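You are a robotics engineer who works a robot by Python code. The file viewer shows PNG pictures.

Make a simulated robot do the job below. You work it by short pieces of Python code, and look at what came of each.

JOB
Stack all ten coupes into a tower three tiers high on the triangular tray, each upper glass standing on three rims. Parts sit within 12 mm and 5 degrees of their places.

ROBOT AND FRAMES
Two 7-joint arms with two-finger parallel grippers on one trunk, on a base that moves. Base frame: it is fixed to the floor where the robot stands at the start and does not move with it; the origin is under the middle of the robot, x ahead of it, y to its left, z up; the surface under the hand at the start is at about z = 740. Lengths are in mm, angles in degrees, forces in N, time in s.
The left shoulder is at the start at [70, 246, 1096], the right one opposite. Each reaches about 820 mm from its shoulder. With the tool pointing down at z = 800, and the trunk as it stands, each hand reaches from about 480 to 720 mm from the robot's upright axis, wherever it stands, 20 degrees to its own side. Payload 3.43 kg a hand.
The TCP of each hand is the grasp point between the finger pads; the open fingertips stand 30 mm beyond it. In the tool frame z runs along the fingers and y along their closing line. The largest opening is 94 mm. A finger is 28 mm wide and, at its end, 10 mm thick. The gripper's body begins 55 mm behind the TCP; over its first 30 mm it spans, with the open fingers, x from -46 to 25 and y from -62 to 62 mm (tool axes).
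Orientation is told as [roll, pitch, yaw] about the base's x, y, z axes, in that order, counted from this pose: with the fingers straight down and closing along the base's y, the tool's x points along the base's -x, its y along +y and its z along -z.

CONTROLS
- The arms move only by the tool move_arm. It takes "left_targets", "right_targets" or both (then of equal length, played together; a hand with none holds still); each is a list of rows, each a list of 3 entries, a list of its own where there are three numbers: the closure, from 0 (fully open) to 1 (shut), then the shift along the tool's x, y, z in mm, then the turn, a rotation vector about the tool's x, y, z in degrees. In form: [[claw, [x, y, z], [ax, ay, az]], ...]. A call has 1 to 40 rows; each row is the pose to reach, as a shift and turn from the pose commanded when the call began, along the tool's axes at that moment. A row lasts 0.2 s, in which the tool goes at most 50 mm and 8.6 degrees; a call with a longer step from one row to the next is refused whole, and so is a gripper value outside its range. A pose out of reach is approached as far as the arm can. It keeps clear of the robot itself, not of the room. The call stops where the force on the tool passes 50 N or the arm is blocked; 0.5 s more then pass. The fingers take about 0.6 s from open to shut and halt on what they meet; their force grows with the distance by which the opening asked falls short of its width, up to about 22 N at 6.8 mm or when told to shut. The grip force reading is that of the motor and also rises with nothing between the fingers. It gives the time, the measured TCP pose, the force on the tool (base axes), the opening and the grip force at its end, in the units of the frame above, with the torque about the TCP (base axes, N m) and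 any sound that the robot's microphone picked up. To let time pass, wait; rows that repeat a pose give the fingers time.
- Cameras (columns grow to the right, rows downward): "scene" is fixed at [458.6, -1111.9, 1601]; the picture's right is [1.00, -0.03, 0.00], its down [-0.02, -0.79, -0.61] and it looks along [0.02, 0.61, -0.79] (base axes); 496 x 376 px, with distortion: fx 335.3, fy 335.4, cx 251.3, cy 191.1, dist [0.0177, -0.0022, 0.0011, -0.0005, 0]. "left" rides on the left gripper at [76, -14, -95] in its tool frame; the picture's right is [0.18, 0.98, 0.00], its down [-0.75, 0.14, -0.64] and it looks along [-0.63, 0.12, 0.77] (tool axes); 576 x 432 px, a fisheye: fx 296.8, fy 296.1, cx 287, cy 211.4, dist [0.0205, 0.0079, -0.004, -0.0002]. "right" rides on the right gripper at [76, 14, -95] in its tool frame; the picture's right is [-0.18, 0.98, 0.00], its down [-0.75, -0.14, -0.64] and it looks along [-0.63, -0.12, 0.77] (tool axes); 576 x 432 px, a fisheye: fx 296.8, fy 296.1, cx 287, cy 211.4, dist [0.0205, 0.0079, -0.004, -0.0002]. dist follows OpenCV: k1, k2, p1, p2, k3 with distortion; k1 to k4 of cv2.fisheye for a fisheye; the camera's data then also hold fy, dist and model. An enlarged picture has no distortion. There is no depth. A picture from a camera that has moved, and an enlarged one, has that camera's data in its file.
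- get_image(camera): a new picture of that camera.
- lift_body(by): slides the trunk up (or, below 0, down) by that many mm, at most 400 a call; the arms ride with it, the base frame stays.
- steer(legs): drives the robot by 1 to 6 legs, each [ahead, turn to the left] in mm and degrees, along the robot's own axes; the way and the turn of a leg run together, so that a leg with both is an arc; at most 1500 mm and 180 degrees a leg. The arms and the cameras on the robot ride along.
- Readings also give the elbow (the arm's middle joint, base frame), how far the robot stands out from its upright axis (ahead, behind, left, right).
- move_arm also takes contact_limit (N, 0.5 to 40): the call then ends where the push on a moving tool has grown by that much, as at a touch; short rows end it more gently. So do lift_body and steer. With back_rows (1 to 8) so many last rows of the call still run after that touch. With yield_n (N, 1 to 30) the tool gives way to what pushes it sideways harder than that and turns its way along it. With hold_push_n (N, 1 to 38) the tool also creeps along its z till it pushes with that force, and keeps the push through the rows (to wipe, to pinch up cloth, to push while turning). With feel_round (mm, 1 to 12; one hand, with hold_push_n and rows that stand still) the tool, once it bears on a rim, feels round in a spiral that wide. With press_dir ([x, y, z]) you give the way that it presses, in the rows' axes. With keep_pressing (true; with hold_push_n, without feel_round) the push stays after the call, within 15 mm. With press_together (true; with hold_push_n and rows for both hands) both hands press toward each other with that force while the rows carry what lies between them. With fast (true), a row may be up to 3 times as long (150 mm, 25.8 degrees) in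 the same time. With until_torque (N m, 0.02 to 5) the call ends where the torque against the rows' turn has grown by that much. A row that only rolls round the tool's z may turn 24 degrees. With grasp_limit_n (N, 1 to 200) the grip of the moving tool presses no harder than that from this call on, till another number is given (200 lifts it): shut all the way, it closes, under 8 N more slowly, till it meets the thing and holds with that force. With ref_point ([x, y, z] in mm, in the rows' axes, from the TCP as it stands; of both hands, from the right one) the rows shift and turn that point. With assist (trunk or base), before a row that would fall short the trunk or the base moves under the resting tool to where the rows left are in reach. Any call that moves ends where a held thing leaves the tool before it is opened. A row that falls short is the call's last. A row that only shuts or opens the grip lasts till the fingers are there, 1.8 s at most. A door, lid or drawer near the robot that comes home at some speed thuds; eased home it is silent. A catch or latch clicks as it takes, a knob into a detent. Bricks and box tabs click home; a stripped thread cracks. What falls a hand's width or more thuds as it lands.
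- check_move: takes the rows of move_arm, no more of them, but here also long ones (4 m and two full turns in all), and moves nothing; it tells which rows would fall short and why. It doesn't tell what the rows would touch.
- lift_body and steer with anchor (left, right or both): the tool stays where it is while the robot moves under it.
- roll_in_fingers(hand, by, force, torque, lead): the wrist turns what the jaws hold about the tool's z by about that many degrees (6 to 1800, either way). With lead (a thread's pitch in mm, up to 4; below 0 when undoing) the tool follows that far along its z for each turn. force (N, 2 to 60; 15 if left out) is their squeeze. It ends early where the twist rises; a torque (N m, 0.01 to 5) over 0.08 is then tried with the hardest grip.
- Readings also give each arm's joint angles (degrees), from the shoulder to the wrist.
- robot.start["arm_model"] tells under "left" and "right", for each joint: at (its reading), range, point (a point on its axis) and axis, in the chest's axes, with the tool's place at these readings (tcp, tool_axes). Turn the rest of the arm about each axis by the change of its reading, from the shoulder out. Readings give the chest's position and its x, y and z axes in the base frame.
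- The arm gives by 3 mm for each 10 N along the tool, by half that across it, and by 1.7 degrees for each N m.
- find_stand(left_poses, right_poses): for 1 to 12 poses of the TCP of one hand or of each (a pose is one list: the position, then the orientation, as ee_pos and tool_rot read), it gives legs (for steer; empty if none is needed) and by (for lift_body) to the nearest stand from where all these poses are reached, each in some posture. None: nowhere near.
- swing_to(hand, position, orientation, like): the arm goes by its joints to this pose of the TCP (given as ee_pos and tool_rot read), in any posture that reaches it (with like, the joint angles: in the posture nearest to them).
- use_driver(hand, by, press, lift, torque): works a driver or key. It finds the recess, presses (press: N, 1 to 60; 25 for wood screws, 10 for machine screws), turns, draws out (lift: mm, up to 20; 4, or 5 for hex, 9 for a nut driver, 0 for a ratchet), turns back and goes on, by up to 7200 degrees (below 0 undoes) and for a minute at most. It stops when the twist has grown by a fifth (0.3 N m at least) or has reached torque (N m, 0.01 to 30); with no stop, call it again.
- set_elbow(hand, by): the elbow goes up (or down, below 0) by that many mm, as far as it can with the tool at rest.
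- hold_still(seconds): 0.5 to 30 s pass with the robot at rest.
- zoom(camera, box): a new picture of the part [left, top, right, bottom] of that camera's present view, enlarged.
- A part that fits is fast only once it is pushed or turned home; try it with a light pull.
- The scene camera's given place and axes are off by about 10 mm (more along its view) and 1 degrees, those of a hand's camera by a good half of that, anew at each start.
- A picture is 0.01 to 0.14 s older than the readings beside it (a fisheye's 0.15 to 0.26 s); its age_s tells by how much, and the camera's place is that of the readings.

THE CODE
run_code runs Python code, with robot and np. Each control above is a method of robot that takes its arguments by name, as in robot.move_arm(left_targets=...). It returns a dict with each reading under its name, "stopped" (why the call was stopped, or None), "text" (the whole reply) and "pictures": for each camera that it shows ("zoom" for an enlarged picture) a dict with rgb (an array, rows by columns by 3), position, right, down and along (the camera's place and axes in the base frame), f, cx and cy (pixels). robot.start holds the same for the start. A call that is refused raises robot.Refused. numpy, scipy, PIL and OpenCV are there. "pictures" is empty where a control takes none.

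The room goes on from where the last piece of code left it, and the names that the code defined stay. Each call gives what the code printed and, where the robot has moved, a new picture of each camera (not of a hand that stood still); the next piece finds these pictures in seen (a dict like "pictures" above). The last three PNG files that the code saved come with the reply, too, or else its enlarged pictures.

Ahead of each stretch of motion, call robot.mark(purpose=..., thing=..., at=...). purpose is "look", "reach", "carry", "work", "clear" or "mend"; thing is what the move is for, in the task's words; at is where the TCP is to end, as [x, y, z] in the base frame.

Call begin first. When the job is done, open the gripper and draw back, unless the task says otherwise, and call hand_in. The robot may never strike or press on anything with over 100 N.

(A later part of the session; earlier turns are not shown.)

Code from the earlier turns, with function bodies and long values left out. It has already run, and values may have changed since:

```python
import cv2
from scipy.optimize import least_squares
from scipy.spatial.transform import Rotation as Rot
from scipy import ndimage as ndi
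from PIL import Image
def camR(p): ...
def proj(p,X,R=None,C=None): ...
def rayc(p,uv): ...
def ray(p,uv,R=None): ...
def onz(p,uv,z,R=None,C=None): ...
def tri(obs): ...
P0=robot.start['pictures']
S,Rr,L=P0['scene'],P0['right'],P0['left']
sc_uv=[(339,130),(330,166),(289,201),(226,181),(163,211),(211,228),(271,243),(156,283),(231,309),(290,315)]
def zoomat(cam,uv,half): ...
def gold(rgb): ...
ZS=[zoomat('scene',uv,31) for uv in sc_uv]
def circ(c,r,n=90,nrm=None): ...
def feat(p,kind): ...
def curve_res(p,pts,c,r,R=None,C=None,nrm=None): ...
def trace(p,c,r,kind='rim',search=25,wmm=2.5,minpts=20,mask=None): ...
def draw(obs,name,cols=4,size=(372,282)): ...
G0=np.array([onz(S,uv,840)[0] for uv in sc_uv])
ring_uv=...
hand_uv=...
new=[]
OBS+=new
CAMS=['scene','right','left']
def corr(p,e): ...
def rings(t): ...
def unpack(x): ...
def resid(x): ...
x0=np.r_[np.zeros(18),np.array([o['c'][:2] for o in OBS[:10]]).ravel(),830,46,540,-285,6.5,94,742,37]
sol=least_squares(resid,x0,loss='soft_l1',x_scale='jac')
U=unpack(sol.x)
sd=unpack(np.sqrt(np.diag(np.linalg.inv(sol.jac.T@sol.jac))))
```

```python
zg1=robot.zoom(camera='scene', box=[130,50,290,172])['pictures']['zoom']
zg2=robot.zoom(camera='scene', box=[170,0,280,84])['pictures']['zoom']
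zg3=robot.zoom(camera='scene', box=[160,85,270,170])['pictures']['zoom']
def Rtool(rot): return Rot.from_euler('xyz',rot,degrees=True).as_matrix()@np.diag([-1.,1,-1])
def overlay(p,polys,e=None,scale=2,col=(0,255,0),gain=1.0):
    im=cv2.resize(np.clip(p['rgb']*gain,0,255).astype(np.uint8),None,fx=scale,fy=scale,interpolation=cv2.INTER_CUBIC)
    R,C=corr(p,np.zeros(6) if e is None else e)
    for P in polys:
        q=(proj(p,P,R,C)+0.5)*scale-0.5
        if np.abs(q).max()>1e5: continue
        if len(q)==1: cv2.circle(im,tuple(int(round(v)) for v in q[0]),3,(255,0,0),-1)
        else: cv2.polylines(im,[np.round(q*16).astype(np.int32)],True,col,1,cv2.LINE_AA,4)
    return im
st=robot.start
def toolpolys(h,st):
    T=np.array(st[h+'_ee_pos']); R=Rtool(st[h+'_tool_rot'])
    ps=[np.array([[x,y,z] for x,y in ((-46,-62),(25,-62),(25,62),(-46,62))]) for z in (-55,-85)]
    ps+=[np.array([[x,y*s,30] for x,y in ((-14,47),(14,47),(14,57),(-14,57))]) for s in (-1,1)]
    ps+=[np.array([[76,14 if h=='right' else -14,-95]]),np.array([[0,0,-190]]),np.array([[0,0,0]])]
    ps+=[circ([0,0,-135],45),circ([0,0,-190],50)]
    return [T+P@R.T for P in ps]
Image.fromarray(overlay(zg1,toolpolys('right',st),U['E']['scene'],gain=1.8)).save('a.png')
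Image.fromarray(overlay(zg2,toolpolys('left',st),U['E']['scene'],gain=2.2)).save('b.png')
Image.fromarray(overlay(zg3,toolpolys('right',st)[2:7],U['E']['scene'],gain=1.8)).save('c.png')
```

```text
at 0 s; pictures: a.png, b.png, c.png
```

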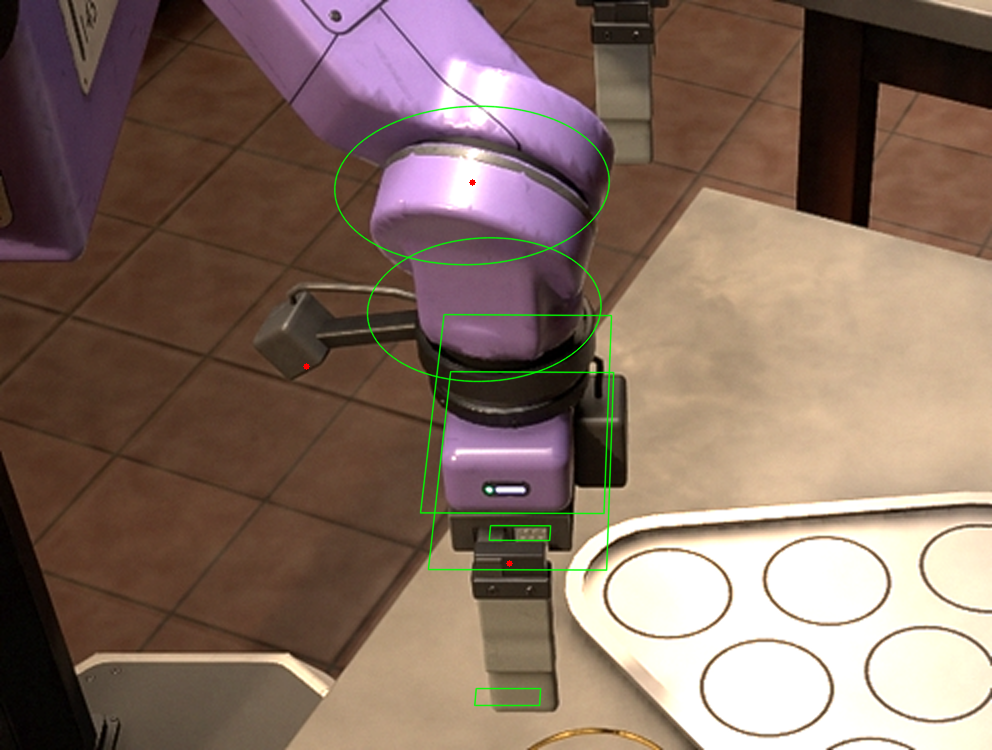

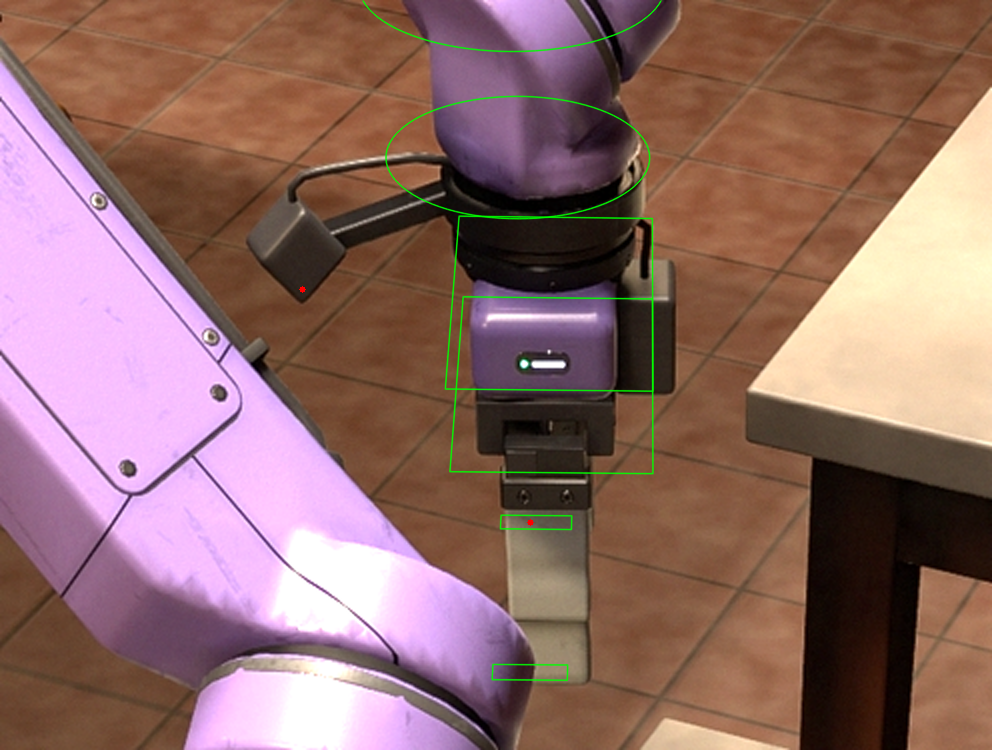

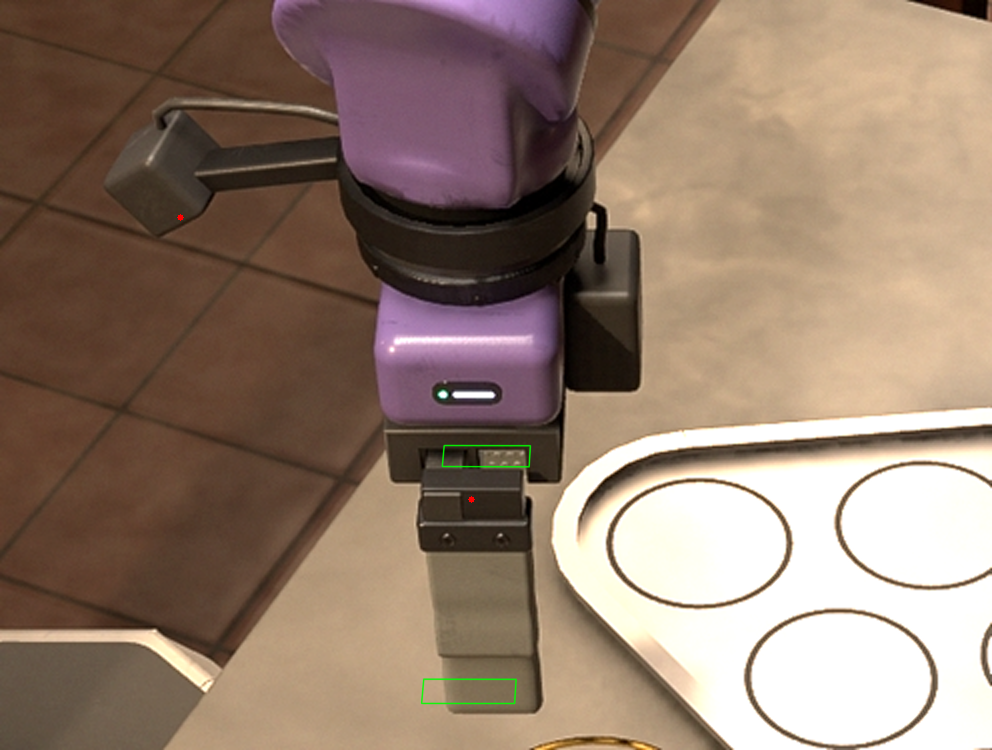

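```python
def toolpt(h,st,p): return np.array(st[h+'_ee_pos'])+Rtool(st[h+'_tool_rot'])@np.array(p,float)
PTS=[dict(p=zg3,cam='scene',X=toolpt('right',st,[0,-57,30]),uv=np.array([246.6,356.3]),s=np.array([1.5,2.5])),
     dict(p=zg2,cam='scene',X=toolpt('left',st,[-14,-57,30]),uv=np.array([295.0,342.3]),s=np.array([1.8,2.5]))]
def resid2(x):
    u=unpack(x); out=[resid(x)]
    for o in PTS:
        R,C=corr(o['p'],u['E'][o['cam']]); out.append((proj(o['p'],o['X'],R,C)[0]-o['uv'])/o['s'])
    return np.concatenate(out)
def BA(x0,show=True):
    global sol,U
    sol=least_squares(resid2,x0,loss='soft_l1',x_scale='jac'); U=unpack(sol.x)
    sd=unpack(np.sqrt(np.diag(np.linalg.inv(sol.jac.T@sol.jac))))
    print(sol.cost,len(sol.fun))
    for k in U: print(k,U[k],'\n  sd',sd[k] if k!='G' else sd[k].mean(0))
    print(rings(U['T']))
BA(sol.x)
def sideview(p,cam,xy,z0,ppm=6):
    R,C=corr(p,U['E'][cam]); d=np.r_[xy,0]-C; d[2]=0; d/=np.linalg.norm(d); s=np.array([d[1],-d[0],0])
    a,b=np.meshgrid(np.arange(-60,60,1/ppm),np.arange(170,-50,-1/ppm))
    X=np.r_[xy,z0]+a[...,None]*s+b[...,None]*np.array([0,0,1.])
    q=proj(p,X.reshape(-1,3),R,C).reshape(*a.shape,2).astype(np.float32)
    im=cv2.remap(p['rgb'],q[...,0],q[...,1],cv2.INTER_CUBIC)
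    im=np.clip((im.astype(float)-30)*3,0,255).astype(np.uint8)
    for h in range(-40,170,10):
        y=int((170-h)*ppm); cv2.line(im,(0,y),(25,y),(0,255,0),1); cv2.putText(im,str(h),(28,y+4),0,0.45,(0,255,0)); cv2.line(im,(60*ppm-3,y),(60*ppm+3,y),(0,255,0),1)
    print('elev',np.degrees(np.arctan2(C[2]-z0-60,np.linalg.norm(C[:2]-xy))))
    return im
zl=zoomat('left',(60,245),48); zr9=zoomat('right',(70,260),48)
Image.fromarray(np.hstack([sideview(zl,'left',U['G'][1],U['zr']-110),sideview(zr9,'right',U['G'][9],U['zr']-110)])).save('a.png')
```

```text
52.5551849034523 932
E {'scene': array([-2.08, -4.84, -7.78, -0.83, -0.56,  1.2 ]), 'right': array([  2.31,  -4.27, -11.33,   0.42,  -0.67,  -0.6 ]), 'left': array([-3.39, -6.63, -4.13, -0.01,  0.2 , -0.  ])} 
  sd {'scene': array([2.97, 1.85, 7.31, 0.03, 0.13, 0.17]), 'right': array([3.25, 2.81, 1.93, 0.02, 0.14, 0.16]), 'left': array([5.11, 2.02, 2.68, 0.03, 0.14, 0.17])}
G [[ 785.49 -247.9 ]
 [ 725.07 -421.24]
 [ 585.64 -551.69]
 [ 407.76 -472.76]
 [ 236.42 -584.51]
 [ 372.99 -639.91]
 [ 528.36 -686.35]
 [ 252.12 -787.35]
 [ 432.29 -850.23]
 [ 561.85 -866.59]] 
  sd [1.99 3.66]
zr 849.6174227230165 
  sd 3.7867515901170643
rr 45.0634649826643 
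  sd 0.3761931206606356
T [ 541.91 -264.49    6.7    95.84] 
  sd [1.38 4.07 0.21 0.8 ]
zt 743.0734054159818 
  sd 4.385704266718622
rt 37.38129343856104 
  sd 0.3112277760926
[[ 440.27 -220.71]
 [ 535.45 -209.53]
 [ 630.64 -198.35]
 [ 497.54 -297.55]
 [ 592.73 -286.37]
 [ 554.82 -374.4 ]]
elev 29.150330747826654
elev 28.712403701005428
at 0 s; pictures: a.png
```

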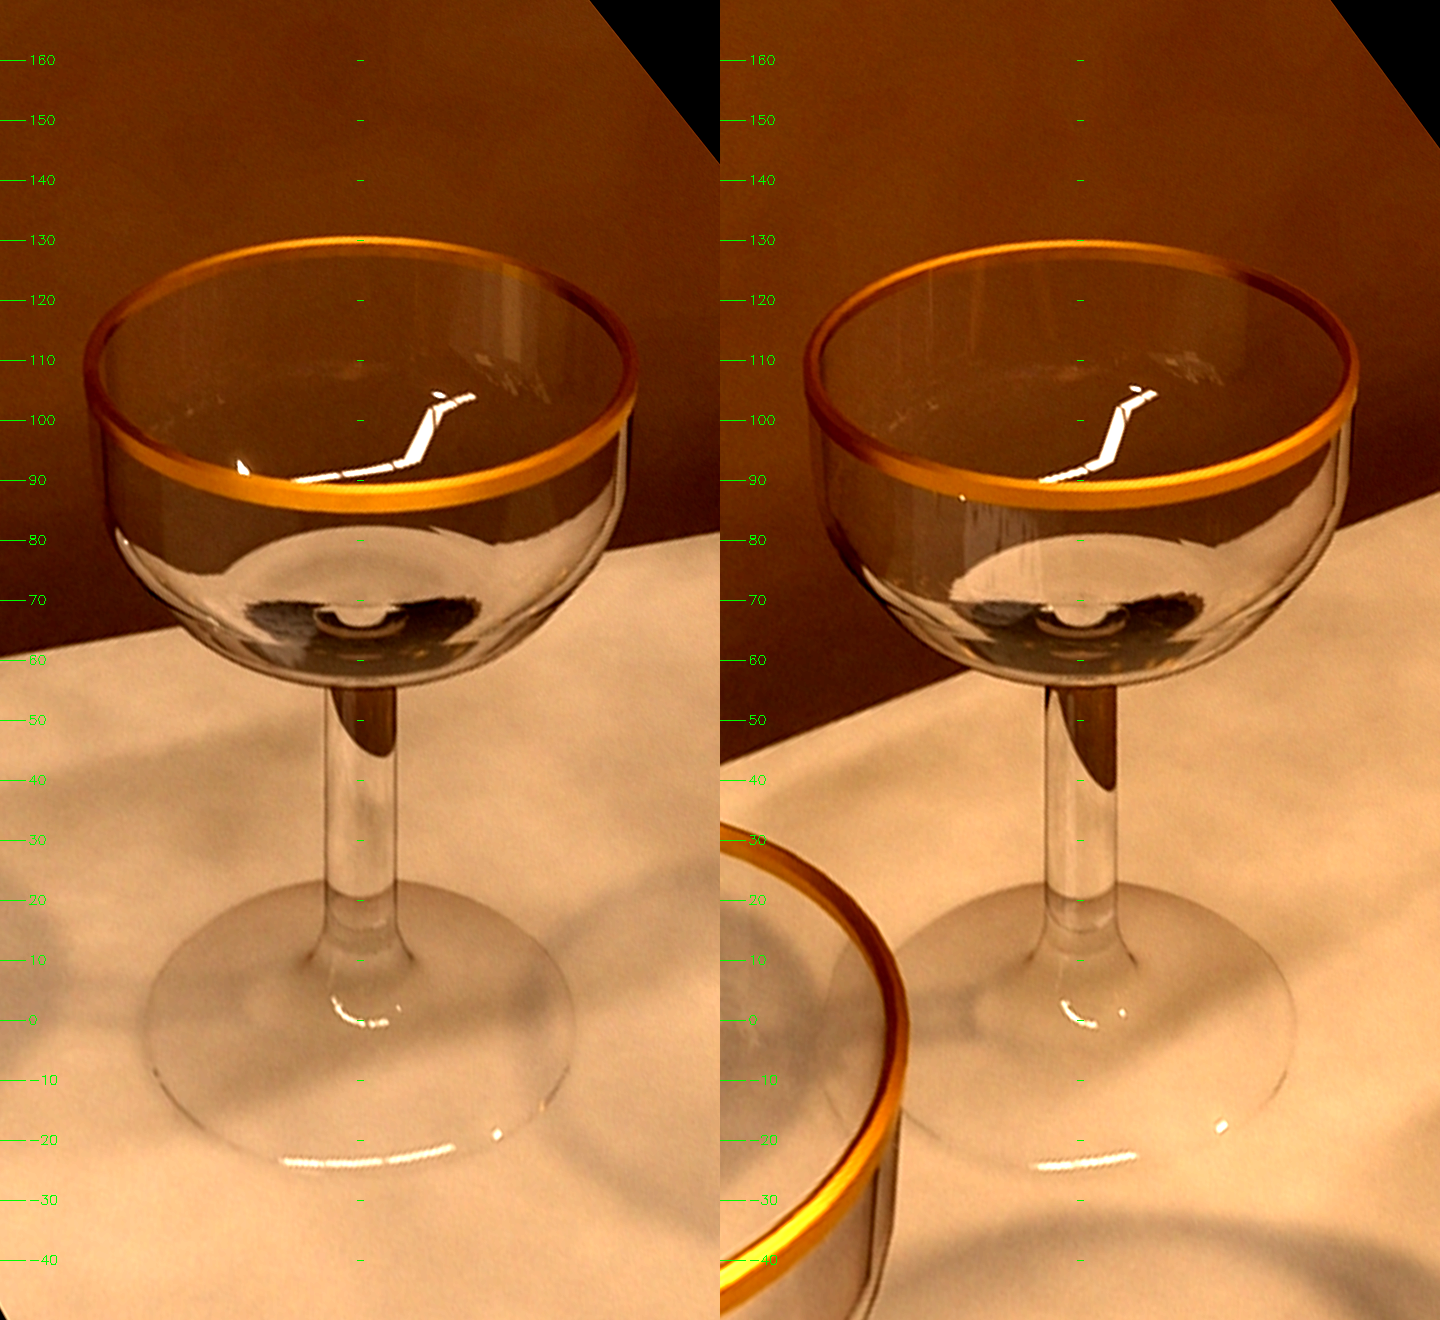

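```python
def trayline(off,z):
    Rg=rings(U['T']); c=U['T'][:2]; P=[]
    for j in (0,5,2):
        a0=np.arctan2(*(Rg[j]-c)[::-1])
        for a in np.linspace(a0-np.pi/3,a0+np.pi/3,12): P.append(np.r_[Rg[j]+off*np.array([np.cos(a),np.sin(a)]),z])
    return np.array(P)
zt1=zoomat('left',(95,150),65); zt2=zoomat('right',(455,110),65); zt3=zoomat('scene',(265,160),36)
ims=[overlay(z,[trayline(54,755)],U['E'][z['cam']],gain=1.6,scale=1.3) for z in (zt1,zt2)]
Image.fromarray(np.hstack(ims)).save('a.png')
Image.fromarray(overlay(zt3,[trayline(54,755)],U['E']['scene'],gain=1.2)).save('b.png')
AM=robot.start['arm_model']
def rodr(a,t):
    K=np.array([[0,-a[2],a[1]],[a[2],0,-a[0]],[-a[1],a[0],0]]); return np.eye(3)+np.sin(t)*K+(1-np.cos(t))*K@K
def fk(q,h='right',chest=(1.2,0.3,1095.7)):
    m=AM[h]; R=np.eye(3); t=np.array(chest,float); pts=[]; axs=[]
    for i in range(7):
        a=np.array(m['axis'][i]); a=a/np.linalg.norm(a); p=np.array(m['point'][i])
        pts.append(R@p+t); axs.append(R@a)
        Ri=rodr(a,np.radians(q[i]-m['at'][i])); t=t+R@(p-Ri@p); R=R@Ri
    return R@np.array(m['tcp'])+t, R@np.array(m['tool_axes']).T, np.array(pts), np.array(axs)
def Rside(yaw,tilt=20):
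    y,t=np.radians([yaw,tilt]); f=np.array([np.cos(y),np.sin(y),0]); up=np.array([0,0,1.])
    z=f*np.cos(t)-up*np.sin(t); x=f*np.sin(t)+up*np.cos(t); return np.c_[x,np.cross(z,x),z]
def rpy(R): return Rot.from_matrix(R@np.diag([-1.,1,-1])).as_euler('xyz',degrees=True)
def swivel(pts):
    s,e,w=pts[1],pts[3],pts[5]; n=(w-s)/np.linalg.norm(w-s); up=np.array([0,0,1.])-n[2]*n; up/=np.linalg.norm(up); rt=np.cross(n,up)
    return np.degrees(np.arctan2((e-s)@rt,(e-s)@up))
def ik(T,R,sw,q0,chest=(1.2,0.3,1095.7)):
    def f(q):
        t,r,pts,_=fk(q,'right',chest); return np.r_[t-T,200*Rot.from_matrix(r@R.T).as_rotvec(),(swivel(pts)-sw)*0.5]
    o=least_squares(f,q0); q=(o.x+180)%360-180; return q,np.linalg.norm(o.fun)
q0=np.array(st['right_joint angles']); print('swivel',swivel(fk(q0)[2]))
np.set_printoptions(precision=0)
Rg=rings(U['T']); G=U['G']
tests=[('g0',G[0],0,778),('r2',Rg[2],5,781),('r0',Rg[0],0,781),('g3',G[3],-30,778),('g4',G[4],-64,778),('g7',G[7],-70,778),('g8',G[8],-59,778),('t2',Rg[[0,1,3]].mean(0),0,892),('t3',Rg.mean(0),0,1003)]
for sw in (30,60,90,130):
  for sg in (1,-1):
    print('sw',sw,'sg',sg)
    for n,xy,yaw,z in tests:
        R=Rside(yaw); T=np.r_[xy,z]-10*R[:,2]; best=None
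        for q5 in (-120,0,120):
            q,e=ik(T,R,sw,np.array([100,30,-40,90,q5,sg*50,0]))
            if e<1 and q[5]*sg>0: best=q; break
        print('  ',n,best,None if best is None else fk(best)[2][3])
```

```text
swivel 2.6751909814261152
sw 30 sg 1
   g0 [ 90.  14.  27.  54. -15.  35. 146.] [ 355. -305. 1072.]
   r2 [106.  19.  20. 100. -27.  67. 137.] [ 344. -333. 1148.]
   r0 [107.  21.  12. 133. -46. 112. 121.] [ 339. -345. 1149.]
   g3 [128.  62. -14. 127. -49.  95. 125.] [ 192. -504. 1153.]
   g4 [-167.   74.  -86.  132.  -49.  106.  121.] [  61. -532. 1147.]
   g7 [-156.   74.  -89.   98.  -28.   65.  138.] [  51. -532. 1143.]
   g8 [ 98.  74.  19.  59. -15.  37. 145.] [ 162. -522. 1080.]
   t2 [137.  29.   7. 141. -29.  84. 128.] [ 266. -383. 1263.]
   t3 [162.  30.   3. 137.  -8.  53. 131.] [ 175. -391. 1326.]
sw 30 sg -1
   g0 [  90.   14.   27.   54. -177.  -35.  -16.] [ 355. -305. 1072.]
   r2 [ 106.   19.   20.  100. -170.  -67.   -7.] [ 344. -333. 1148.]
   r0 [ 107.   21.   12.  133. -153. -112.   14.] [ 339. -345. 1149.]
   g3 [ 128.   62.  -14.  127. -172.  -95.    2.] [ 192. -504. 1153.]
   g4 [-167.   74.  -86.  132. -162. -106.    8.] [  61. -532. 1147.]
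   g7 [-156.   74.  -89.   98. -173.  -65.   -7.] [  51. -532. 1143.]
   g8 [  98.   74.   19.   59. -176.  -37.  -15.] [ 162. -522. 1080.]
   t2 [ 137.   29.    7.  141. -161.  -84.   -4.] [ 266. -383. 1263.]
   t3 [ 162.   30.    3.  137. -160.  -53.  -21.] [ 175. -391. 1326.]
sw 60 sg 1
   g0 [ 80.  25.  57.  54. -18.  32. 121.] [ 337. -347. 1034.]
   r2 [ 91.  40.  45. 100. -32.  62. 113.] [ 307. -416. 1081.]
   r0 [ -84.  131. -153.  133.  -56.  101.  102.] [ 274. -454. 1090.]
   g3 [-146.   86.  -89.  127.  -54.   81.  107.] [  76. -537. 1090.]
   g4 [ -97.   60. -143.  132.  -57.   93.  103.] [ -62. -505. 1088.]
   g7 [ -91.   64. -133.   98.  -32.   59.  114.] [ -37. -516. 1077.]
   g8 [ 24.  81. 117.  59. -19.  35. 120.] [ 112. -528. 1039.]
   t2 [128.  58.  19. 141. -32.  80. 102.] [ 216. -486. 1175.]
   t3 [156.  59.  14. 137.  -1.  59.  95.] [ 160. -491. 1225.]
sw 60 sg -1
   g0 [ 80.  25.  57.  54. 178. -32. -43.] [ 337. -347. 1034.]
   r2 [  91.   40.   45.  100. -178.  -62.  -34.] [ 307. -416. 1081.]
   r0 [  96.   49.   27.  133. -173. -101.  -16.] [ 274. -454. 1090.]
   g3 [-146.   86.  -89.  127.  173.  -81.  -27.] [  76. -537. 1090.]
   g4 [ -97.   60. -143.  132.  179.  -93.  -21.] [ -62. -505. 1088.]
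   g7 [ -91.   64. -133.   98.  180.  -59.  -34.] [ -37. -516. 1077.]
   g8 [ 24.  81. 117.  59. 179. -35. -42.] [ 112. -528. 1039.]
   t2 [ 128.   58.   19.  141. -167.  -80.  -33.] [ 216. -486. 1175.]
   t3 [ 156.   59.   15.  137. -150.  -59.  -53.] [ 160. -491. 1225.]
sw 90 sg 1
   g0 [ 65.  29.  90.  54. -20.  30.  94.] [ 312. -362.  981.]
   r2 [ 60.  50.  86. 100. -33.  55.  88.] [ 249. -450.  990.]
   r0 [-127.  111. -107.  133.  -60.   85.   86.] [ 172. -505. 1009.]
   g3 [ -58.   62. -166.  127.  -53.   64.   89.] [ -24. -505. 1003.]
   g4 [ -74.   35. -151.  132.  -58.   75.   88.] [-141. -424. 1007.]
   g7 [ -62.   46. -139.   98.  -32.   51.   89.] [ -82. -469.  988.]
   g8 [ -9.  68. 175.  59. -21.  32.  93.] [  83. -513.  982.]
   t2 [-118.  101.  -92.  141.  -32.   74.   75.] [ 146. -524. 1054.]
   t3 [-97.  99. -88. 138.  -1.  68.  61.] [ 145. -527. 1088.]
sw 90 sg -1
   g0 [ 65.  29.  90.  54. 175. -29. -71.] [ 312. -362.  981.]
   r2 [ 60.  50.  86. 100. 176. -55. -63.] [ 249. -450.  990.]
   r0 [ 53.  68.  73. 133. 169. -85. -45.] [ 172. -505. 1009.]
   g3 [ -58.   62. -166.  127.  162.  -64.  -56.] [ -24. -505. 1003.]
   g4 [ -74.   35. -151.  132.  164.  -75.  -50.] [-141. -424. 1007.]
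   g7 [ -62.   46. -139.   98.  174.  -51.  -64.] [ -82. -469.  988.]
   g8 [ -9.  68. 175.  59. 176. -32. -71.] [  83. -513.  982.]
   t2 [  62.   79.   88.  141. -171.  -74.  -64.] [ 146. -524. 1054.]
   t3 [  83.   81.   92.  137. -144.  -68.  -81.] [ 145. -527. 1088.]
sw 130 sg 1
   g0 [ 45.  22. 134.  54. -17.  25.  53.] [ 280. -335.  914.]
   r2 [ 18.  37. 139. 100. -28.  44.  51.] [ 168. -406.  873.]
   r0 [159. 129. -29. 133. -56.  58.  64.] [  25. -461.  906.]
   g3 [136. 155.  18. 127. -40.  42.  56.] [ -88. -378.  891.]
   g4 [ -53.    2. -146.  132.  -51.   49.   62.] [-145. -273.  902.]
   g7 [ -34.   24. -130.   98.  -26.   41.   50.] [ -57. -382.  873.]
   g8 [  -2.   48. -156.   59.  -18.   27.   53.] [  91. -468.  909.]
   t2 [167. 131. -13. 141. -28.  65.  38.] [  54. -460.  899.]
   t3 [-170.  131.   -9.  137.   -8.   81.   20.] [ 134. -462.  911.]
sw 130 sg -1
   g0 [  45.   22.  134.   54.  176.  -25. -114.] [ 280. -335.  914.]
   r2 [  18.   37.  140.  100.  175.  -44. -106.] [ 168. -406.  873.]
   r0 [-21.  51. 151. 133. 155. -58. -85.] [  25. -461.  906.]
   g3 [ 136.  155.   18.  127.  162.  -42. -103.] [ -88. -378.  891.]
   g4 [ -53.    2. -146.  132.  155.  -49.  -92.] [-145. -273.  902.]
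   g7 [ -34.   24. -130.   98.  176.  -41. -109.] [ -57. -382.  873.]
   g8 [  -2.   48. -156.   59.  176.  -27. -113.] [  91. -468.  909.]
   t2 [ -13.   49.  167.  141. -172.  -65. -107.] [  55. -460.  899.]
   t3 [  10.   49.  171.  137. -142.  -81. -114.] [ 134. -462.  911.]
at 0 s; pictures: a.png, b.png
```

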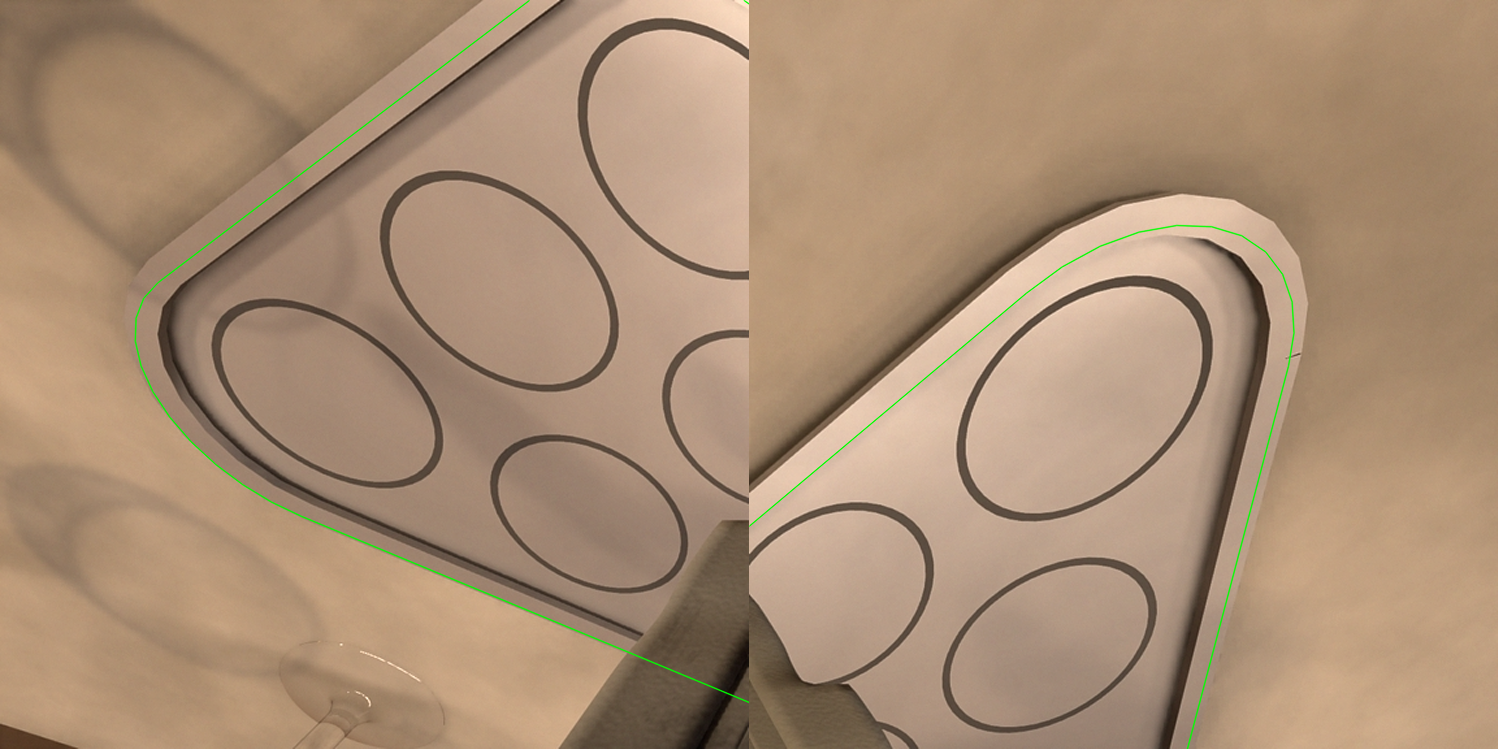

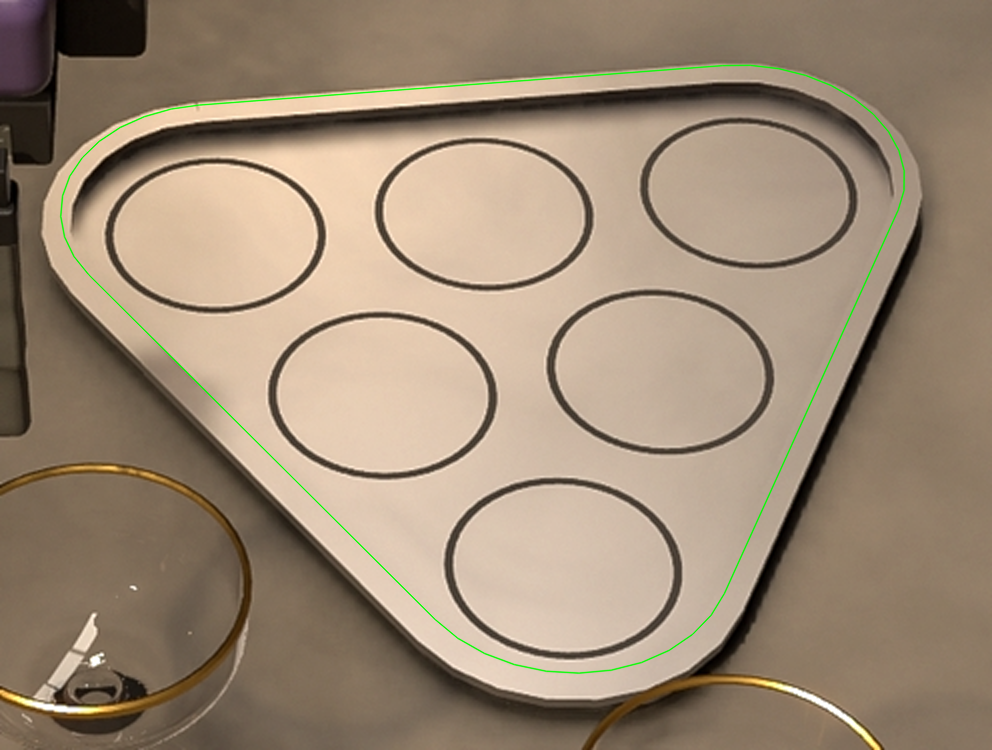

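```python
np.set_printoptions(precision=1)
HG=111.0
prof=np.array([[0,0],[36,0],[36,3],[14,7],[8,11],[6,16],[6,60],[10,64],[20,66.5],[32,73],[40,80],[44,88],[46.3,111],[0,111]],float)
def sdglass(P,base):
    Q=np.c_[np.hypot(P[:,0]-base[0],P[:,1]-base[1]),P[:,2]-base[2]]
    a=prof[:-1]; b=prof[1:]; ab=b-a
    t=np.clip(((Q[:,None]-a)*ab).sum(2)/(ab**2).sum(1),0,1); d=np.linalg.norm(Q[:,None]-a-t[...,None]*ab,axis=2).min(1)
    ins=(Q[:,1]>0)&(Q[:,1]<111)&(Q[:,0]<np.interp(Q[:,1],prof[1:-1,1],prof[1:-1,0]))
    return np.where(ins,-d,d)
def boxpts(x,y,z,s=7):
    g=[np.linspace(a,b,max(2,int(np.ceil(abs(b-a)/s))+1)) for a,b in (x,y,z)]
    I=np.stack(np.meshgrid(*[np.arange(len(k)) for k in g],indexing='ij'),-1).reshape(-1,3)
    m=((I==0)|(I==np.array([len(k)-1 for k in g]))).any(1); I=I[m]
    return np.c_[g[0][I[:,0]],g[1][I[:,1]],g[2][I[:,2]]]
def sph(c,r,n=200):
    i=np.arange(n)+.5; ph=np.arccos(1-2*i/n); th=np.pi*(1+5**.5)*i
    return np.array(c)+r*np.c_[np.cos(th)*np.sin(ph),np.sin(th)*np.sin(ph),np.cos(ph)]
BODY=np.vstack([boxpts((-25,25),(-62,62),(-110,-55),10),boxpts((-46,-25),(-30,30),(-128,-62),10),boxpts((62,108),(-8,36),(-130,-84),12),circ([0,0,-115],42,24),circ([0,0,-140],45,24),sph([0,0,-190],65)])
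def handpts(gap):
    g=gap/2; return np.vstack([BODY]+[boxpts((-14,14),(s*g,s*(g+13)),(-35,30)) for s in (1,-1)]+[boxpts((-15,15),(s*g,s*(g+16)),(-55,-35)) for s in (1,-1)])
GLP=np.vstack([circ([0,0,z],r,36) for r,z in ((36,0),(20,0),(32,73),(40,80),(44,88),(45.2,100),(46.3,111))])
TILT=20; DG=10; HGR=38; ZT=740.0
def grasp_pose(base,yaw,back=0):
    R=Rside(yaw,TILT); return np.array(base,float)+[0,0,HGR]-(DG+back)*R[:,2],R
def clear_pts(P,world):
    d={}
    for k,b in world.items():
        m=np.hypot(P[:,0]-b[0],P[:,1]-b[1])<150
        if m.any(): d[k]=sdglass(P[m],b).min()
    if not d: return (99,None)
    k=min(d,key=d.get); return round(float(d[k]),1),k
world={f'g{i}':np.r_[G[i],ZT] for i in range(10)}
slots={f'r{j}':np.r_[Rg[j],743] for j in range(6)}
slots.update(a=np.r_[Rg[[1,2,4]].mean(0),854],b=np.r_[Rg[[3,4,5]].mean(0),854],c=np.r_[Rg[[0,1,3]].mean(0),854],top=np.r_[Rg.mean(0),965])
order=[('g0','r2'),('g1','r4'),('g3','r5'),('g2','r1'),('g5','r3'),('g4','r0'),('g6','a'),('g7','b'),('g8','c'),('g9','top')]
w=dict(world); SH=np.array([71,-246,1096.]); HP=handpts(45)
for g,s in order:
    b=w.pop(g)
    for name,base in ((g,b),(s,slots[s])):
        line=[]
        for yaw in range(-80,31,10):
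            cs=[];ds=[]
            for back in (0,40,80):
                T,R=grasp_pose(base,yaw,back); cs.append(clear_pts(T+HP@R.T,w)[0]); ds.append(np.linalg.norm(T-190*R[:,2]-SH))
            line.append(f"{yaw}:{min(min(cs),99):.0f}({ds[2]:.0f}-{ds[0]:.0f})")
        print(name,' '.join(line))
    w[s]=slots[s]
for q4 in (2,10,20,30,40,50,130,135,140,144):
    q=q0.copy(); q[3]=q4; p=fk(q)[2]; print(q4,round(np.linalg.norm(p[5]-p[1])),end='; ')
```

```text
g0 -80:99(750-749) -70:99(707-718) -60:99(664-688) -50:99(622-660) -40:99(583-634) -30:99(550-613) -20:89(525-596) -10:78(509-586) 0:67(503-583) 10:53(509-586) 20:34(525-597) 30:12(551-613)
r2 -80:99(637-627) -70:99(596-597) -60:99(554-567) -50:99(513-539) -40:99(473-512) -30:99(436-488) -20:99(406-469) -10:99(384-456) 0:99(372-449) 10:99(372-449) 20:78(384-456) 30:36(406-470)
g1 -80:-21(653-670) -70:-23(611-640) -60:-22(570-613) -50:-20(534-590) -40:1(504-570) -30:35(483-557) -20:50(471-550) -10:8(471-550) 0:-15(483-557) 10:-18(504-570) 20:-22(534-590) 30:-23(570-613)
r4 -80:-22(568-567) -70:-22(527-537) -60:-21(485-509) -50:-12(445-482) -40:-3(409-458) -30:10(378-439) -20:24(355-425) -10:27(342-417) 0:26(341-417) 10:28(353-424) 20:4(375-437) 30:-20(405-456)
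g3 -80:99(368-396) -70:99(333-373) -60:96(302-354) -50:95(280-340) -40:89(266-333) -30:75(265-332) -20:55(276-338) -10:32(297-351) 0:3(326-369) 10:-21(360-391) 20:-23(397-416) 30:-24(435-442)
r5 -80:-22(507-517) -70:-22(466-489) -60:-21(427-463) -50:-12(390-439) -40:-3(360-420) -30:10(337-406) -20:24(325-399) -10:27(325-399) 0:26(337-406) 10:28(359-420) 20:30(390-439) 30:14(426-462)
g2 -80:-22(521-556) -70:-23(483-531) -60:-22(450-510) -50:-15(424-494) -40:8(408-484) -30:30(402-481) -20:46(409-485) -10:12(427-495) 0:-16(454-512) 10:-24(488-534) 20:-22(527-560) 30:-24(568-588)
r1 -80:24(557-544) -70:27(518-516) -60:26(478-488) -50:28(438-460) -40:30(399-434) -30:34(364-411) -20:36(334-392) -10:31(311-379) 0:28(300-372) 10:27(301-373) 20:26(313-380) 30:28(336-394)
g5 -80:18(365-422) -70:2(340-407) -60:-15(326-399) -50:-23(323-397) -40:-24(332-402) -30:-23(352-414) -20:-23(380-432) -10:-23(415-454) 0:-22(454-480) 10:-21(494-508) 20:-10(535-537) 30:-22(575-565)
r3 -80:-22(486-484) -70:-22(447-456) -60:-21(408-429) -50:-12(370-404) -40:-3(335-381) -30:10(306-364) -20:24(286-351) -10:27(276-346) 0:26(278-347) 10:27(292-355) 20:26(317-370) 30:28(348-389)
g4 -80:99(265-322) -70:99(252-314) -60:99(251-314) -50:99(261-320) -40:99(282-332) -30:99(310-349) -20:99(343-371) -10:99(379-395) 0:99(417-421) 10:99(454-448) 20:90(490-474) 30:76(524-499)
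r0 -80:24(483-467) -70:27(448-441) -60:26(411-415) -50:28(374-389) -40:30(338-365) -30:34(304-343) -20:36(276-326) -10:31(255-313) 0:28(245-307) 10:27(246-308) 20:26(259-315) 30:28(282-329)
g6 -80:-11(502-555) -70:24(471-535) -60:70(448-521) -50:99(435-513) -40:99(434-512) -30:94(444-519) -20:80(465-532) -10:39(494-550) 0:-2(530-573) 10:-21(570-600) 20:-20(612-629) 30:-22(655-659)
a -80:18(554-540) -70:18(511-508) -60:18(467-477) -50:18(422-446) -40:18(379-418) -30:18(340-393) -20:18(307-373) -10:18(285-360) 0:18(275-355) 10:18(280-357) 20:18(299-368) 30:18(329-386)
g7 -80:99(384-460) -70:99(380-457) -60:99(387-462) -50:99(406-473) -40:99(434-490) -30:99(469-513) -20:99(507-538) -10:99(549-567) 0:99(591-596) 10:99(633-626) 20:99(673-655) 30:99(710-683)
b -80:-22(482-478) -70:-22(438-447) -60:-21(394-416) -50:-12(351-388) -40:-3(311-363) -30:10(278-343) -20:18(255-330) -10:18(245-325) 0:18(251-328) 10:18(271-339) 20:18(302-358) 30:18(341-381)
g8 -80:58(518-588) -70:59(500-577) -60:60(494-573) -50:61(498-576) -40:64(514-586) -30:68(539-602) -20:73(572-623) -10:77(610-648) 0:75(651-676) 10:71(694-706) 20:66(738-737) 30:63(780-768)
c -80:18(470-452) -70:18(428-421) -60:18(385-390) -50:18(342-360) -40:18(299-332) -30:18(259-307) -20:18(224-287) -10:18(200-274) 0:18(191-269) 10:18(199-273) 20:18(222-285) 30:18(255-305)
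g9 -80:99(615-680) -70:99(591-664) -60:99(577-655) -50:99(573-653) -40:99(580-658) -30:99(598-669) -20:99(625-686) -10:99(658-708) 0:99(697-734) 10:99(740-763) 20:99(783-794) 30:99(827-825)
top -80:18(489-470) -70:18(444-437) -60:18(399-404) -50:18(353-373) -40:18(309-343) -30:18(268-318) -20:18(235-299) -10:18(214-287) 0:18(209-285) 10:18(221-291) 20:18(249-307) 30:18(286-329)
2 625; 10 627; 20 625; 30 618; 40 607; 50 591; 130 320; 135 297; 140 272; 144 253;
at 0 s; pictures: none, as the robot has not moved
```

```python
T1,R1=grasp_pose(world['g0'],0,150); T1=T1+[0,0,45]
q1,e=ik(T1,R1,25,np.array([100,15,20,80,-20,45,145.])); print(T1,rpy(R1),q1,e)
lp=toolpt('left',st,[0,0,0])+handpts(94)@Rtool(st['left_tool_rot']).T
from scipy.spatial import cKDTree
lt=cKDTree(lp); HO=handpts(94)
for s in np.linspace(0,1,13):
    t,r,p,_=fk(q0+(q1-q0)*s); P=t+HO@r.T
    print(round(s,2),t,r[:,2].round(2).tolist(),'minz',P[:,2].min().round(),clear_pts(P,world),'left',lt.query(P)[0].min().round())
print(robot.find_stand(right_poses=[list(map(float,np.r_[T1,rpy(R1)]))])['text'])
T9,R9=grasp_pose(world['g9'],-45)
print(robot.find_stand(right_poses=[list(map(float,np.r_[T9,rpy(R9)]))])['text'])
Tc=np.array(st['right_ee_pos']); Rc=Rtool(st['right_tool_rot'])
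def row(T,R,claw,Tc,Rc): return [float(claw),(Rc.T@(T-Tc)).tolist(),np.degrees(Rot.from_matrix(Rc.T@R).as_rotvec()).tolist()]
rows=[row(*fk(q0+(q1-q0)*s)[:2],0.5,Tc,Rc) for s in np.linspace(0,1,31)[1:]]
r=robot.check_move(right_targets=rows); print(r)
```

```text
[ 635.1 -247.9  877.7] [  0.  70. 180.] [125.1  21.6  13.2 108.4 -17.1  59.1 139.9] 5.797169025699676e-13
0.0 [ 384.1 -449.2  978.7] [0.0, 0.0, -1.0] minz 949.0 (97.6, 'g3') left 261.0
0.08 [ 417.1 -440.9  960.1] [0.09, -0.04, -1.0] minz 928.0 (78.7, 'g3') left 246.0
0.17 [ 449.  -429.4  942.5] [0.18, -0.06, -0.98] minz 909.0 (58.1, 'g3') left 226.0
0.25 [ 479.4 -414.9  926.3] [0.27, -0.07, -0.96] minz 887.0 (36.0, 'g3') left 188.0
0.33 [ 507.9 -397.8  911.8] [0.37, -0.07, -0.93] minz 865.0 (31.9, 'g3') left 160.0
0.42 [ 534.  -378.4  899.3] [0.47, -0.06, -0.88] minz 846.0 (60.2, 'g3') left 140.0
0.5 [ 557.5 -357.4  889.2] [0.56, -0.04, -0.83] minz 830.0 (82.1, 'g3') left 131.0
0.58 [ 578.2 -335.8  881.5] [0.64, -0.02, -0.77] minz 820.0 (75.8, 'g1') left 121.0
0.67 [ 595.8 -314.3  876.5] [0.72, 0.0, -0.69] minz 812.0 (70.8, 'g1') left 125.0
0.75 [ 610.2 -293.9  873.9] [0.79, 0.02, -0.61] minz 811.0 (68.7, 'g1') left 114.0
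0.83 [ 621.6 -275.5  873.5] [0.85, 0.03, -0.52] minz 818.0 (69.6, 'g1') left 97.0
0.92 [ 629.9 -260.   875. ] [0.9, 0.02, -0.43] minz 833.0 (74.8, 'g1') left 81.0
1.0 [ 635.1 -247.9  877.7] [0.94, 0.0, -0.34] minz 854.0 (84.4, 'g1') left 66.0
legs: []
by: 0.0
legs: [[0.0, -45.0], [212.1, 0.0], [0.0, 45.0]]
by: 0.0
{'stopped': None, 'text': 'every row is in reach', 'every row is in reach': '', 'pictures': {}}
at 0 s; pictures: scene
```

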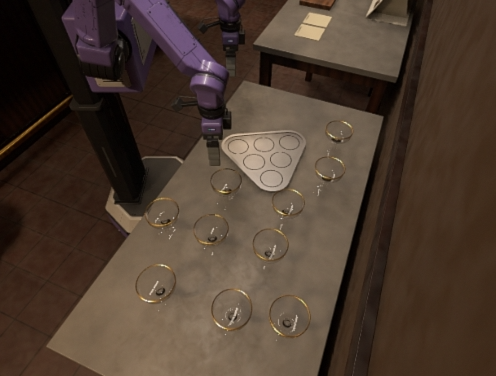

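```python
T1=np.array([580,-280,955.]); R1=Rside(5,32)
q1,e=ik(T1,R1,25,np.array([125,15,20,100,-20,45,145.])); print(T1,rpy(R1),q1,e)
mc=[]
for s in np.linspace(0,1,13):
    t,r,p,_=fk(q0+(q1-q0)*s); P=t+HO@r.T; mc.append((clear_pts(P,world)[0],lt.query(P)[0].min().round(),P[:,2].min()))
mc=np.array(mc); print(mc.min(0))
assert mc[:,0].min()>50 and mc[:,1].min()>70 and e<1 and q1[5]>15
robot.mark(purpose='reach',thing='first coupe',at=grasp_pose(world['g0'],0)[0].round().tolist())
st=robot.swing_to(hand='right',position=T1.tolist(),orientation=rpy(R1).tolist(),like=q1.tolist())
print(st['text'])
```

```text
[ 580. -280.  955.] [   0.   58. -175.] [152.3  26.9   2.4 122.6  -6.5  31.  141.6] 5.1968519815433905e-11
[ 40.6 105.  868.8]
Traceback (most recent call last):
  File "code13", line 8, in <module>
    assert mc[:,0].min()>50 and mc[:,1].min()>70 and e<1 and q1[5]>15
           ^^^^^^^^^^^^^^^^^^^^^^^^^^^^^^^^^^^^^^^^^^^^^^^^^^^^^^^^^^
AssertionError
at 0 s; pictures: none, as the robot has not moved
```

```python
T1=np.array([600,-275,972.]); R1=Rside(4,26)
q1,e=ik(T1,R1,25,np.array([125,15,20,100,-20,45,145.])); print(T1,rpy(R1),q1,e)
mc=[]
for s in np.linspace(0,1,21):
    t,r,p,_=fk(q0+(q1-q0)*s); P=t+HO@r.T; mc.append((clear_pts(P,world)[0],lt.query(P)[0].min().round(),P[:,2].min(),t[2]))
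mc=np.array(mc); print(mc.min(0))
if mc[:,0].min()>40 and mc[:,1].min()>70 and e<1 and q1[5]>15:
    robot.mark(purpose='reach',thing='first coupe',at=grasp_pose(world['g0'],0)[0].round().tolist())
    st=robot.swing_to(hand='right',position=T1.tolist(),orientation=rpy(R1).tolist(),like=q1.tolist())
    print(st['text'])
```

```text
[ 600. -275.  972.] [   0.   64. -176.] [150.4  26.2   4.4 120.5 -10.3  37.2 143. ] 2.1170567142222155e-12
[ 42.4  98.  873.3 933.3]
time_s: 3.2
left_ee_pos: [419.3, -61.2, 994.3]
left_tool_rot: [-0.1, 0.0, 0.0]
left_wrist_force: [0.0, 0.5, 0.1]
left_ft_torque: [0.02, -0.01, 0.0]
left_finger_gap: 93.8
left_grip_force: 0.1
left_joint angles: [120.7, 7.7, 73.6, 93.1, 92.4, 93.5, -130.3]
left_elbow: [324.9, 255.2, 1240.5]
right_ee_pos: [599.5, -275.1, 971.8]
right_tool_rot: [-0.2, 63.8, -176.0]
right_wrist_force: [0.2, -0.2, 0.1]
right_ft_torque: [0.0, -0.01, 0.0]
right_finger_gap: 93.9
right_grip_force: 0.0
right_joint angles: [149.9, 29.0, 5.9, 120.2, -7.9, 36.8, 138.3]
right_elbow: [220.7, -381.8, 1302.1]
trunk travel left (down, up): [-676.0, 164.0]
robot x, y, heading: [-0.9, -1.7, -0.2]
stands out: [637.0, 272.0, 318.0, 456.0]
chest position: [1.2, 0.3, 1096.1]
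chest axes: [[1.0, 0.0, -0.0001], [0.0, 1.0, 0.0002], [0.0001, -0.0002, 1.0]]
at 3 s; pictures: scene, right
```

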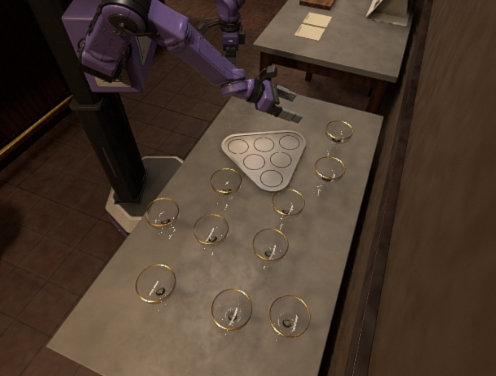

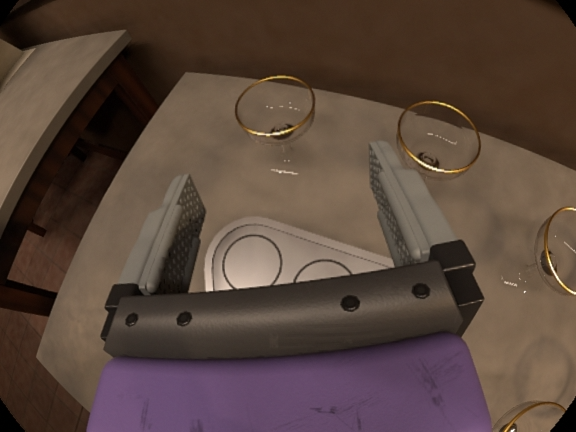

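```python
np.set_printoptions(precision=2)
def mount(p,st,h='right'):
    R=Rtool(st[h+'_tool_rot']); return R.T@(p['position']-np.array(st[h+'_ee_pos'])), camR(p)@R
for p,s in ((P0['right'],robot.start),(seen['right'],st)):
    m=mount(p,s); print(m[0],np.degrees(Rot.from_matrix(m[1]).as_rotvec()), fk(s['right_joint angles'],'right',s['chest position'])[0]-s['right_ee_pos'])
print(mount(P0['left'],robot.start,'left')[0])
LAST={'scene':P0['scene'],'left':P0['left'],'right':seen['right']}
def observe(cam,kind,c,id=None,search=8,margin=1.25,minpts=25):
    p=LAST[cam]; r=U['rr'] if kind=='rim' else U['rt']; R,C=corr(p,U['E'][cam])
    q=proj(p,circ(c,r),R,C); W,H=(496,376) if cam=='scene' else (576,432)
    lo=np.maximum(q.min(0),0); hi=np.minimum(q.max(0),[W,H])
    if (hi-lo).min()<8: return None
    z=zoomat(cam,(lo+hi)/2,max((hi-lo).max()/2*margin,31 if cam=='scene' else 40))
    zc=dict(z); R,C=corr(z,U['E'][cam]); zc.update(position=C,right=R[0],down=R[1],along=R[2])
    o=trace(zc,c,r,kind,search=search,wmm=2.5 if kind=='rim' else 2,minpts=minpts)
    if o is None: print(cam,kind,id,'none'); return None
    o.update(p=z,pc=zc,kind=kind,id=id,cam=cam)
    print(cam,kind,id,'c',o['c'],'d',o['c']-c,'tilt',np.degrees(o['nrm']),'n',o['n'],'rms',round(o['rms'],2),'sc',round(o['sc'],1))
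    return o
new=[observe('right','rim',np.r_[G[i],U['zr']],i) for i in (0,1,2)]+[observe('right','ring',np.r_[Rg[j],U['zt']],j) for j in (2,4)]
new=[o for o in new if o]
draw(new,'a.png',3,(480,480))
print([o['p']['position'] for o in new])
```

```text
[ 76.7  14.4 -93.3] [ 28.94  34.83 -95.99] [ 1.28  0.45 -1.13]
[ 75.6   14.58 -92.15] [ 29.11  34.92 -96.11] [ 1.48  0.5  -0.3 ]
[ 75.1  -13.27 -94.98]
right rim 0 c [ 789.15 -250.08  848.64] d [ 3.66 -2.18 -0.98] tilt [ 0.42 -0.55] n 118 rms 0.71 sc 4.7
right rim 1 c [ 727.58 -423.22  847.43] d [ 2.51 -1.97 -2.18] tilt [ 0.43 -0.37] n 113 rms 0.54 sc 4.7
right rim 2 c [ 587.49 -553.58  845.45] d [ 1.85 -1.89 -4.17] tilt [ 0.01 -0.24] n 63 rms 0.53 sc 7.4
right ring 2 c [ 634.04 -198.67  742.81] d [ 3.41 -0.32 -0.26] tilt [ 0.59 -0.04] n 94 rms 0.3 sc 5.7
right ring 4 c [ 587.94 -289.57  772.93] d [-4.79 -3.2  29.86] tilt [20.29 -2.94] n 44 rms 0.63 sc 6.0
[array([ 551.4, -293.4, 1080.3]), array([ 551.4, -293.4, 1080.3]), array([ 551.4, -293.4, 1080.3]), array([ 551.4, -293.4, 1080.3]), array([ 551.4, -293.4, 1080.3])]
at 3 s; pictures: a.png
```

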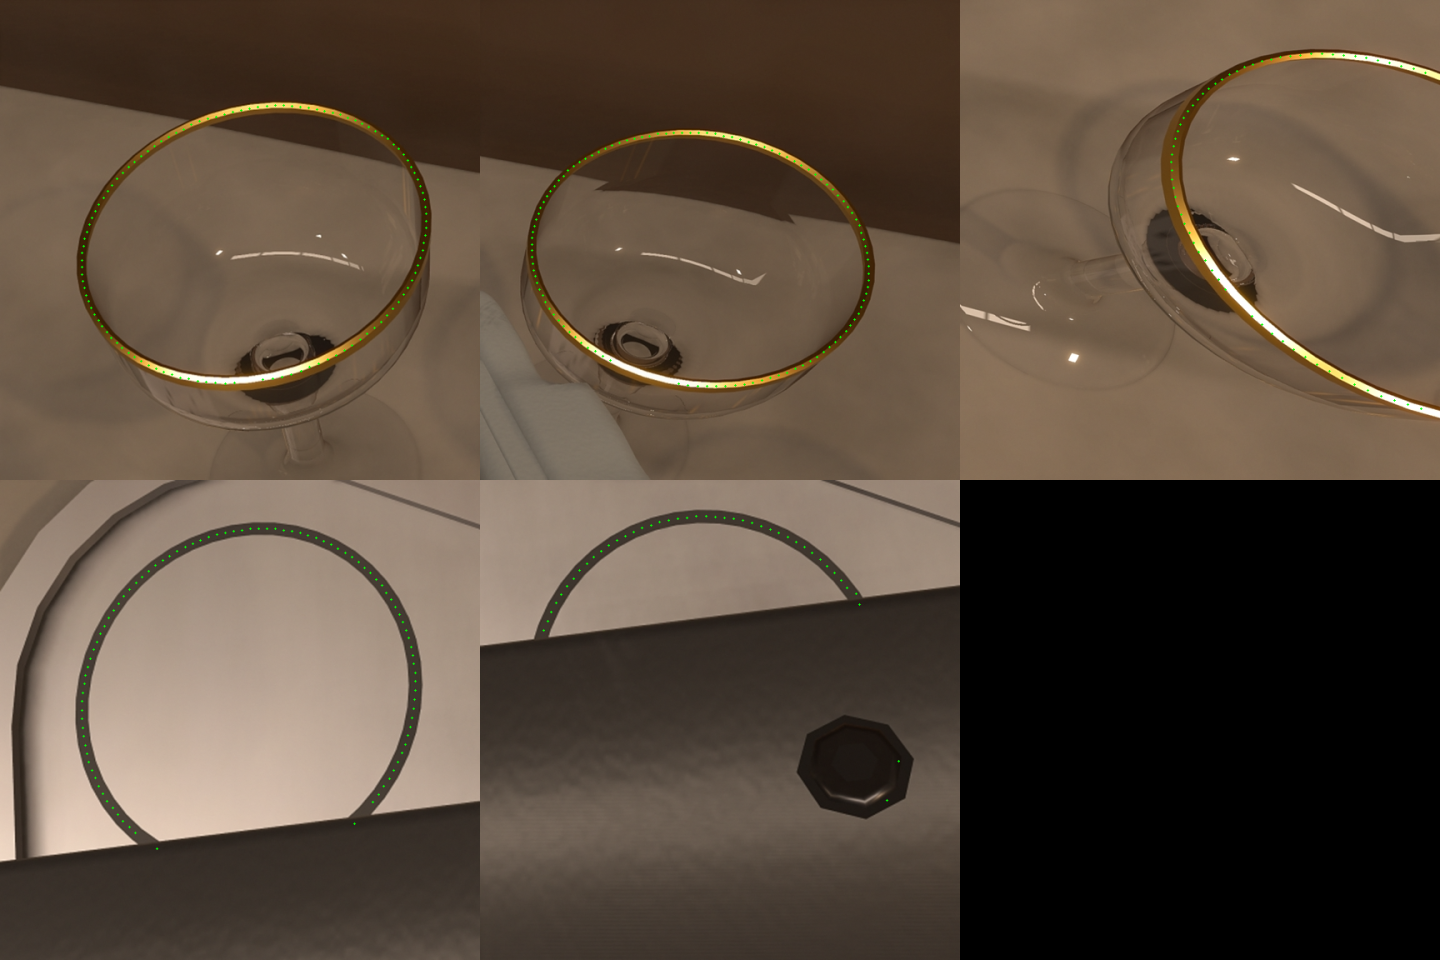

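```python
OBS+=new[:4]
zf1=zoomat('right',(180,215),55); zf2=zoomat('right',(395,185),55)
def fingerpolys(st,gap):
    g=gap/2; ps=[np.array([[x,y*s,30] for x,y in ((-14,g),(14,g),(14,g+10),(-14,g+10))]) for s in (-1,1)]
    ps+=[np.array([[x,g*s,z] for x,z in ((-14,30),(14,30),(14,0),(-14,0))]) for s in (-1,1)]
    return [np.array(st['right_ee_pos'])+P@Rtool(st['right_tool_rot']).T for P in ps]
Image.fromarray(np.hstack([overlay(z,fingerpolys(st,94),U['E']['right'],gain=1.6,scale=1.5) for z in (zf1,zf2)])).save('a.png')
zg4=zoomat('scene',(275,100),33)
Image.fromarray(overlay(zg4,fingerpolys(st,94),U['E']['scene'],gain=1.5)).save('b.png')
st1=st
```

```text
at 3 s; pictures: a.png, b.png
```

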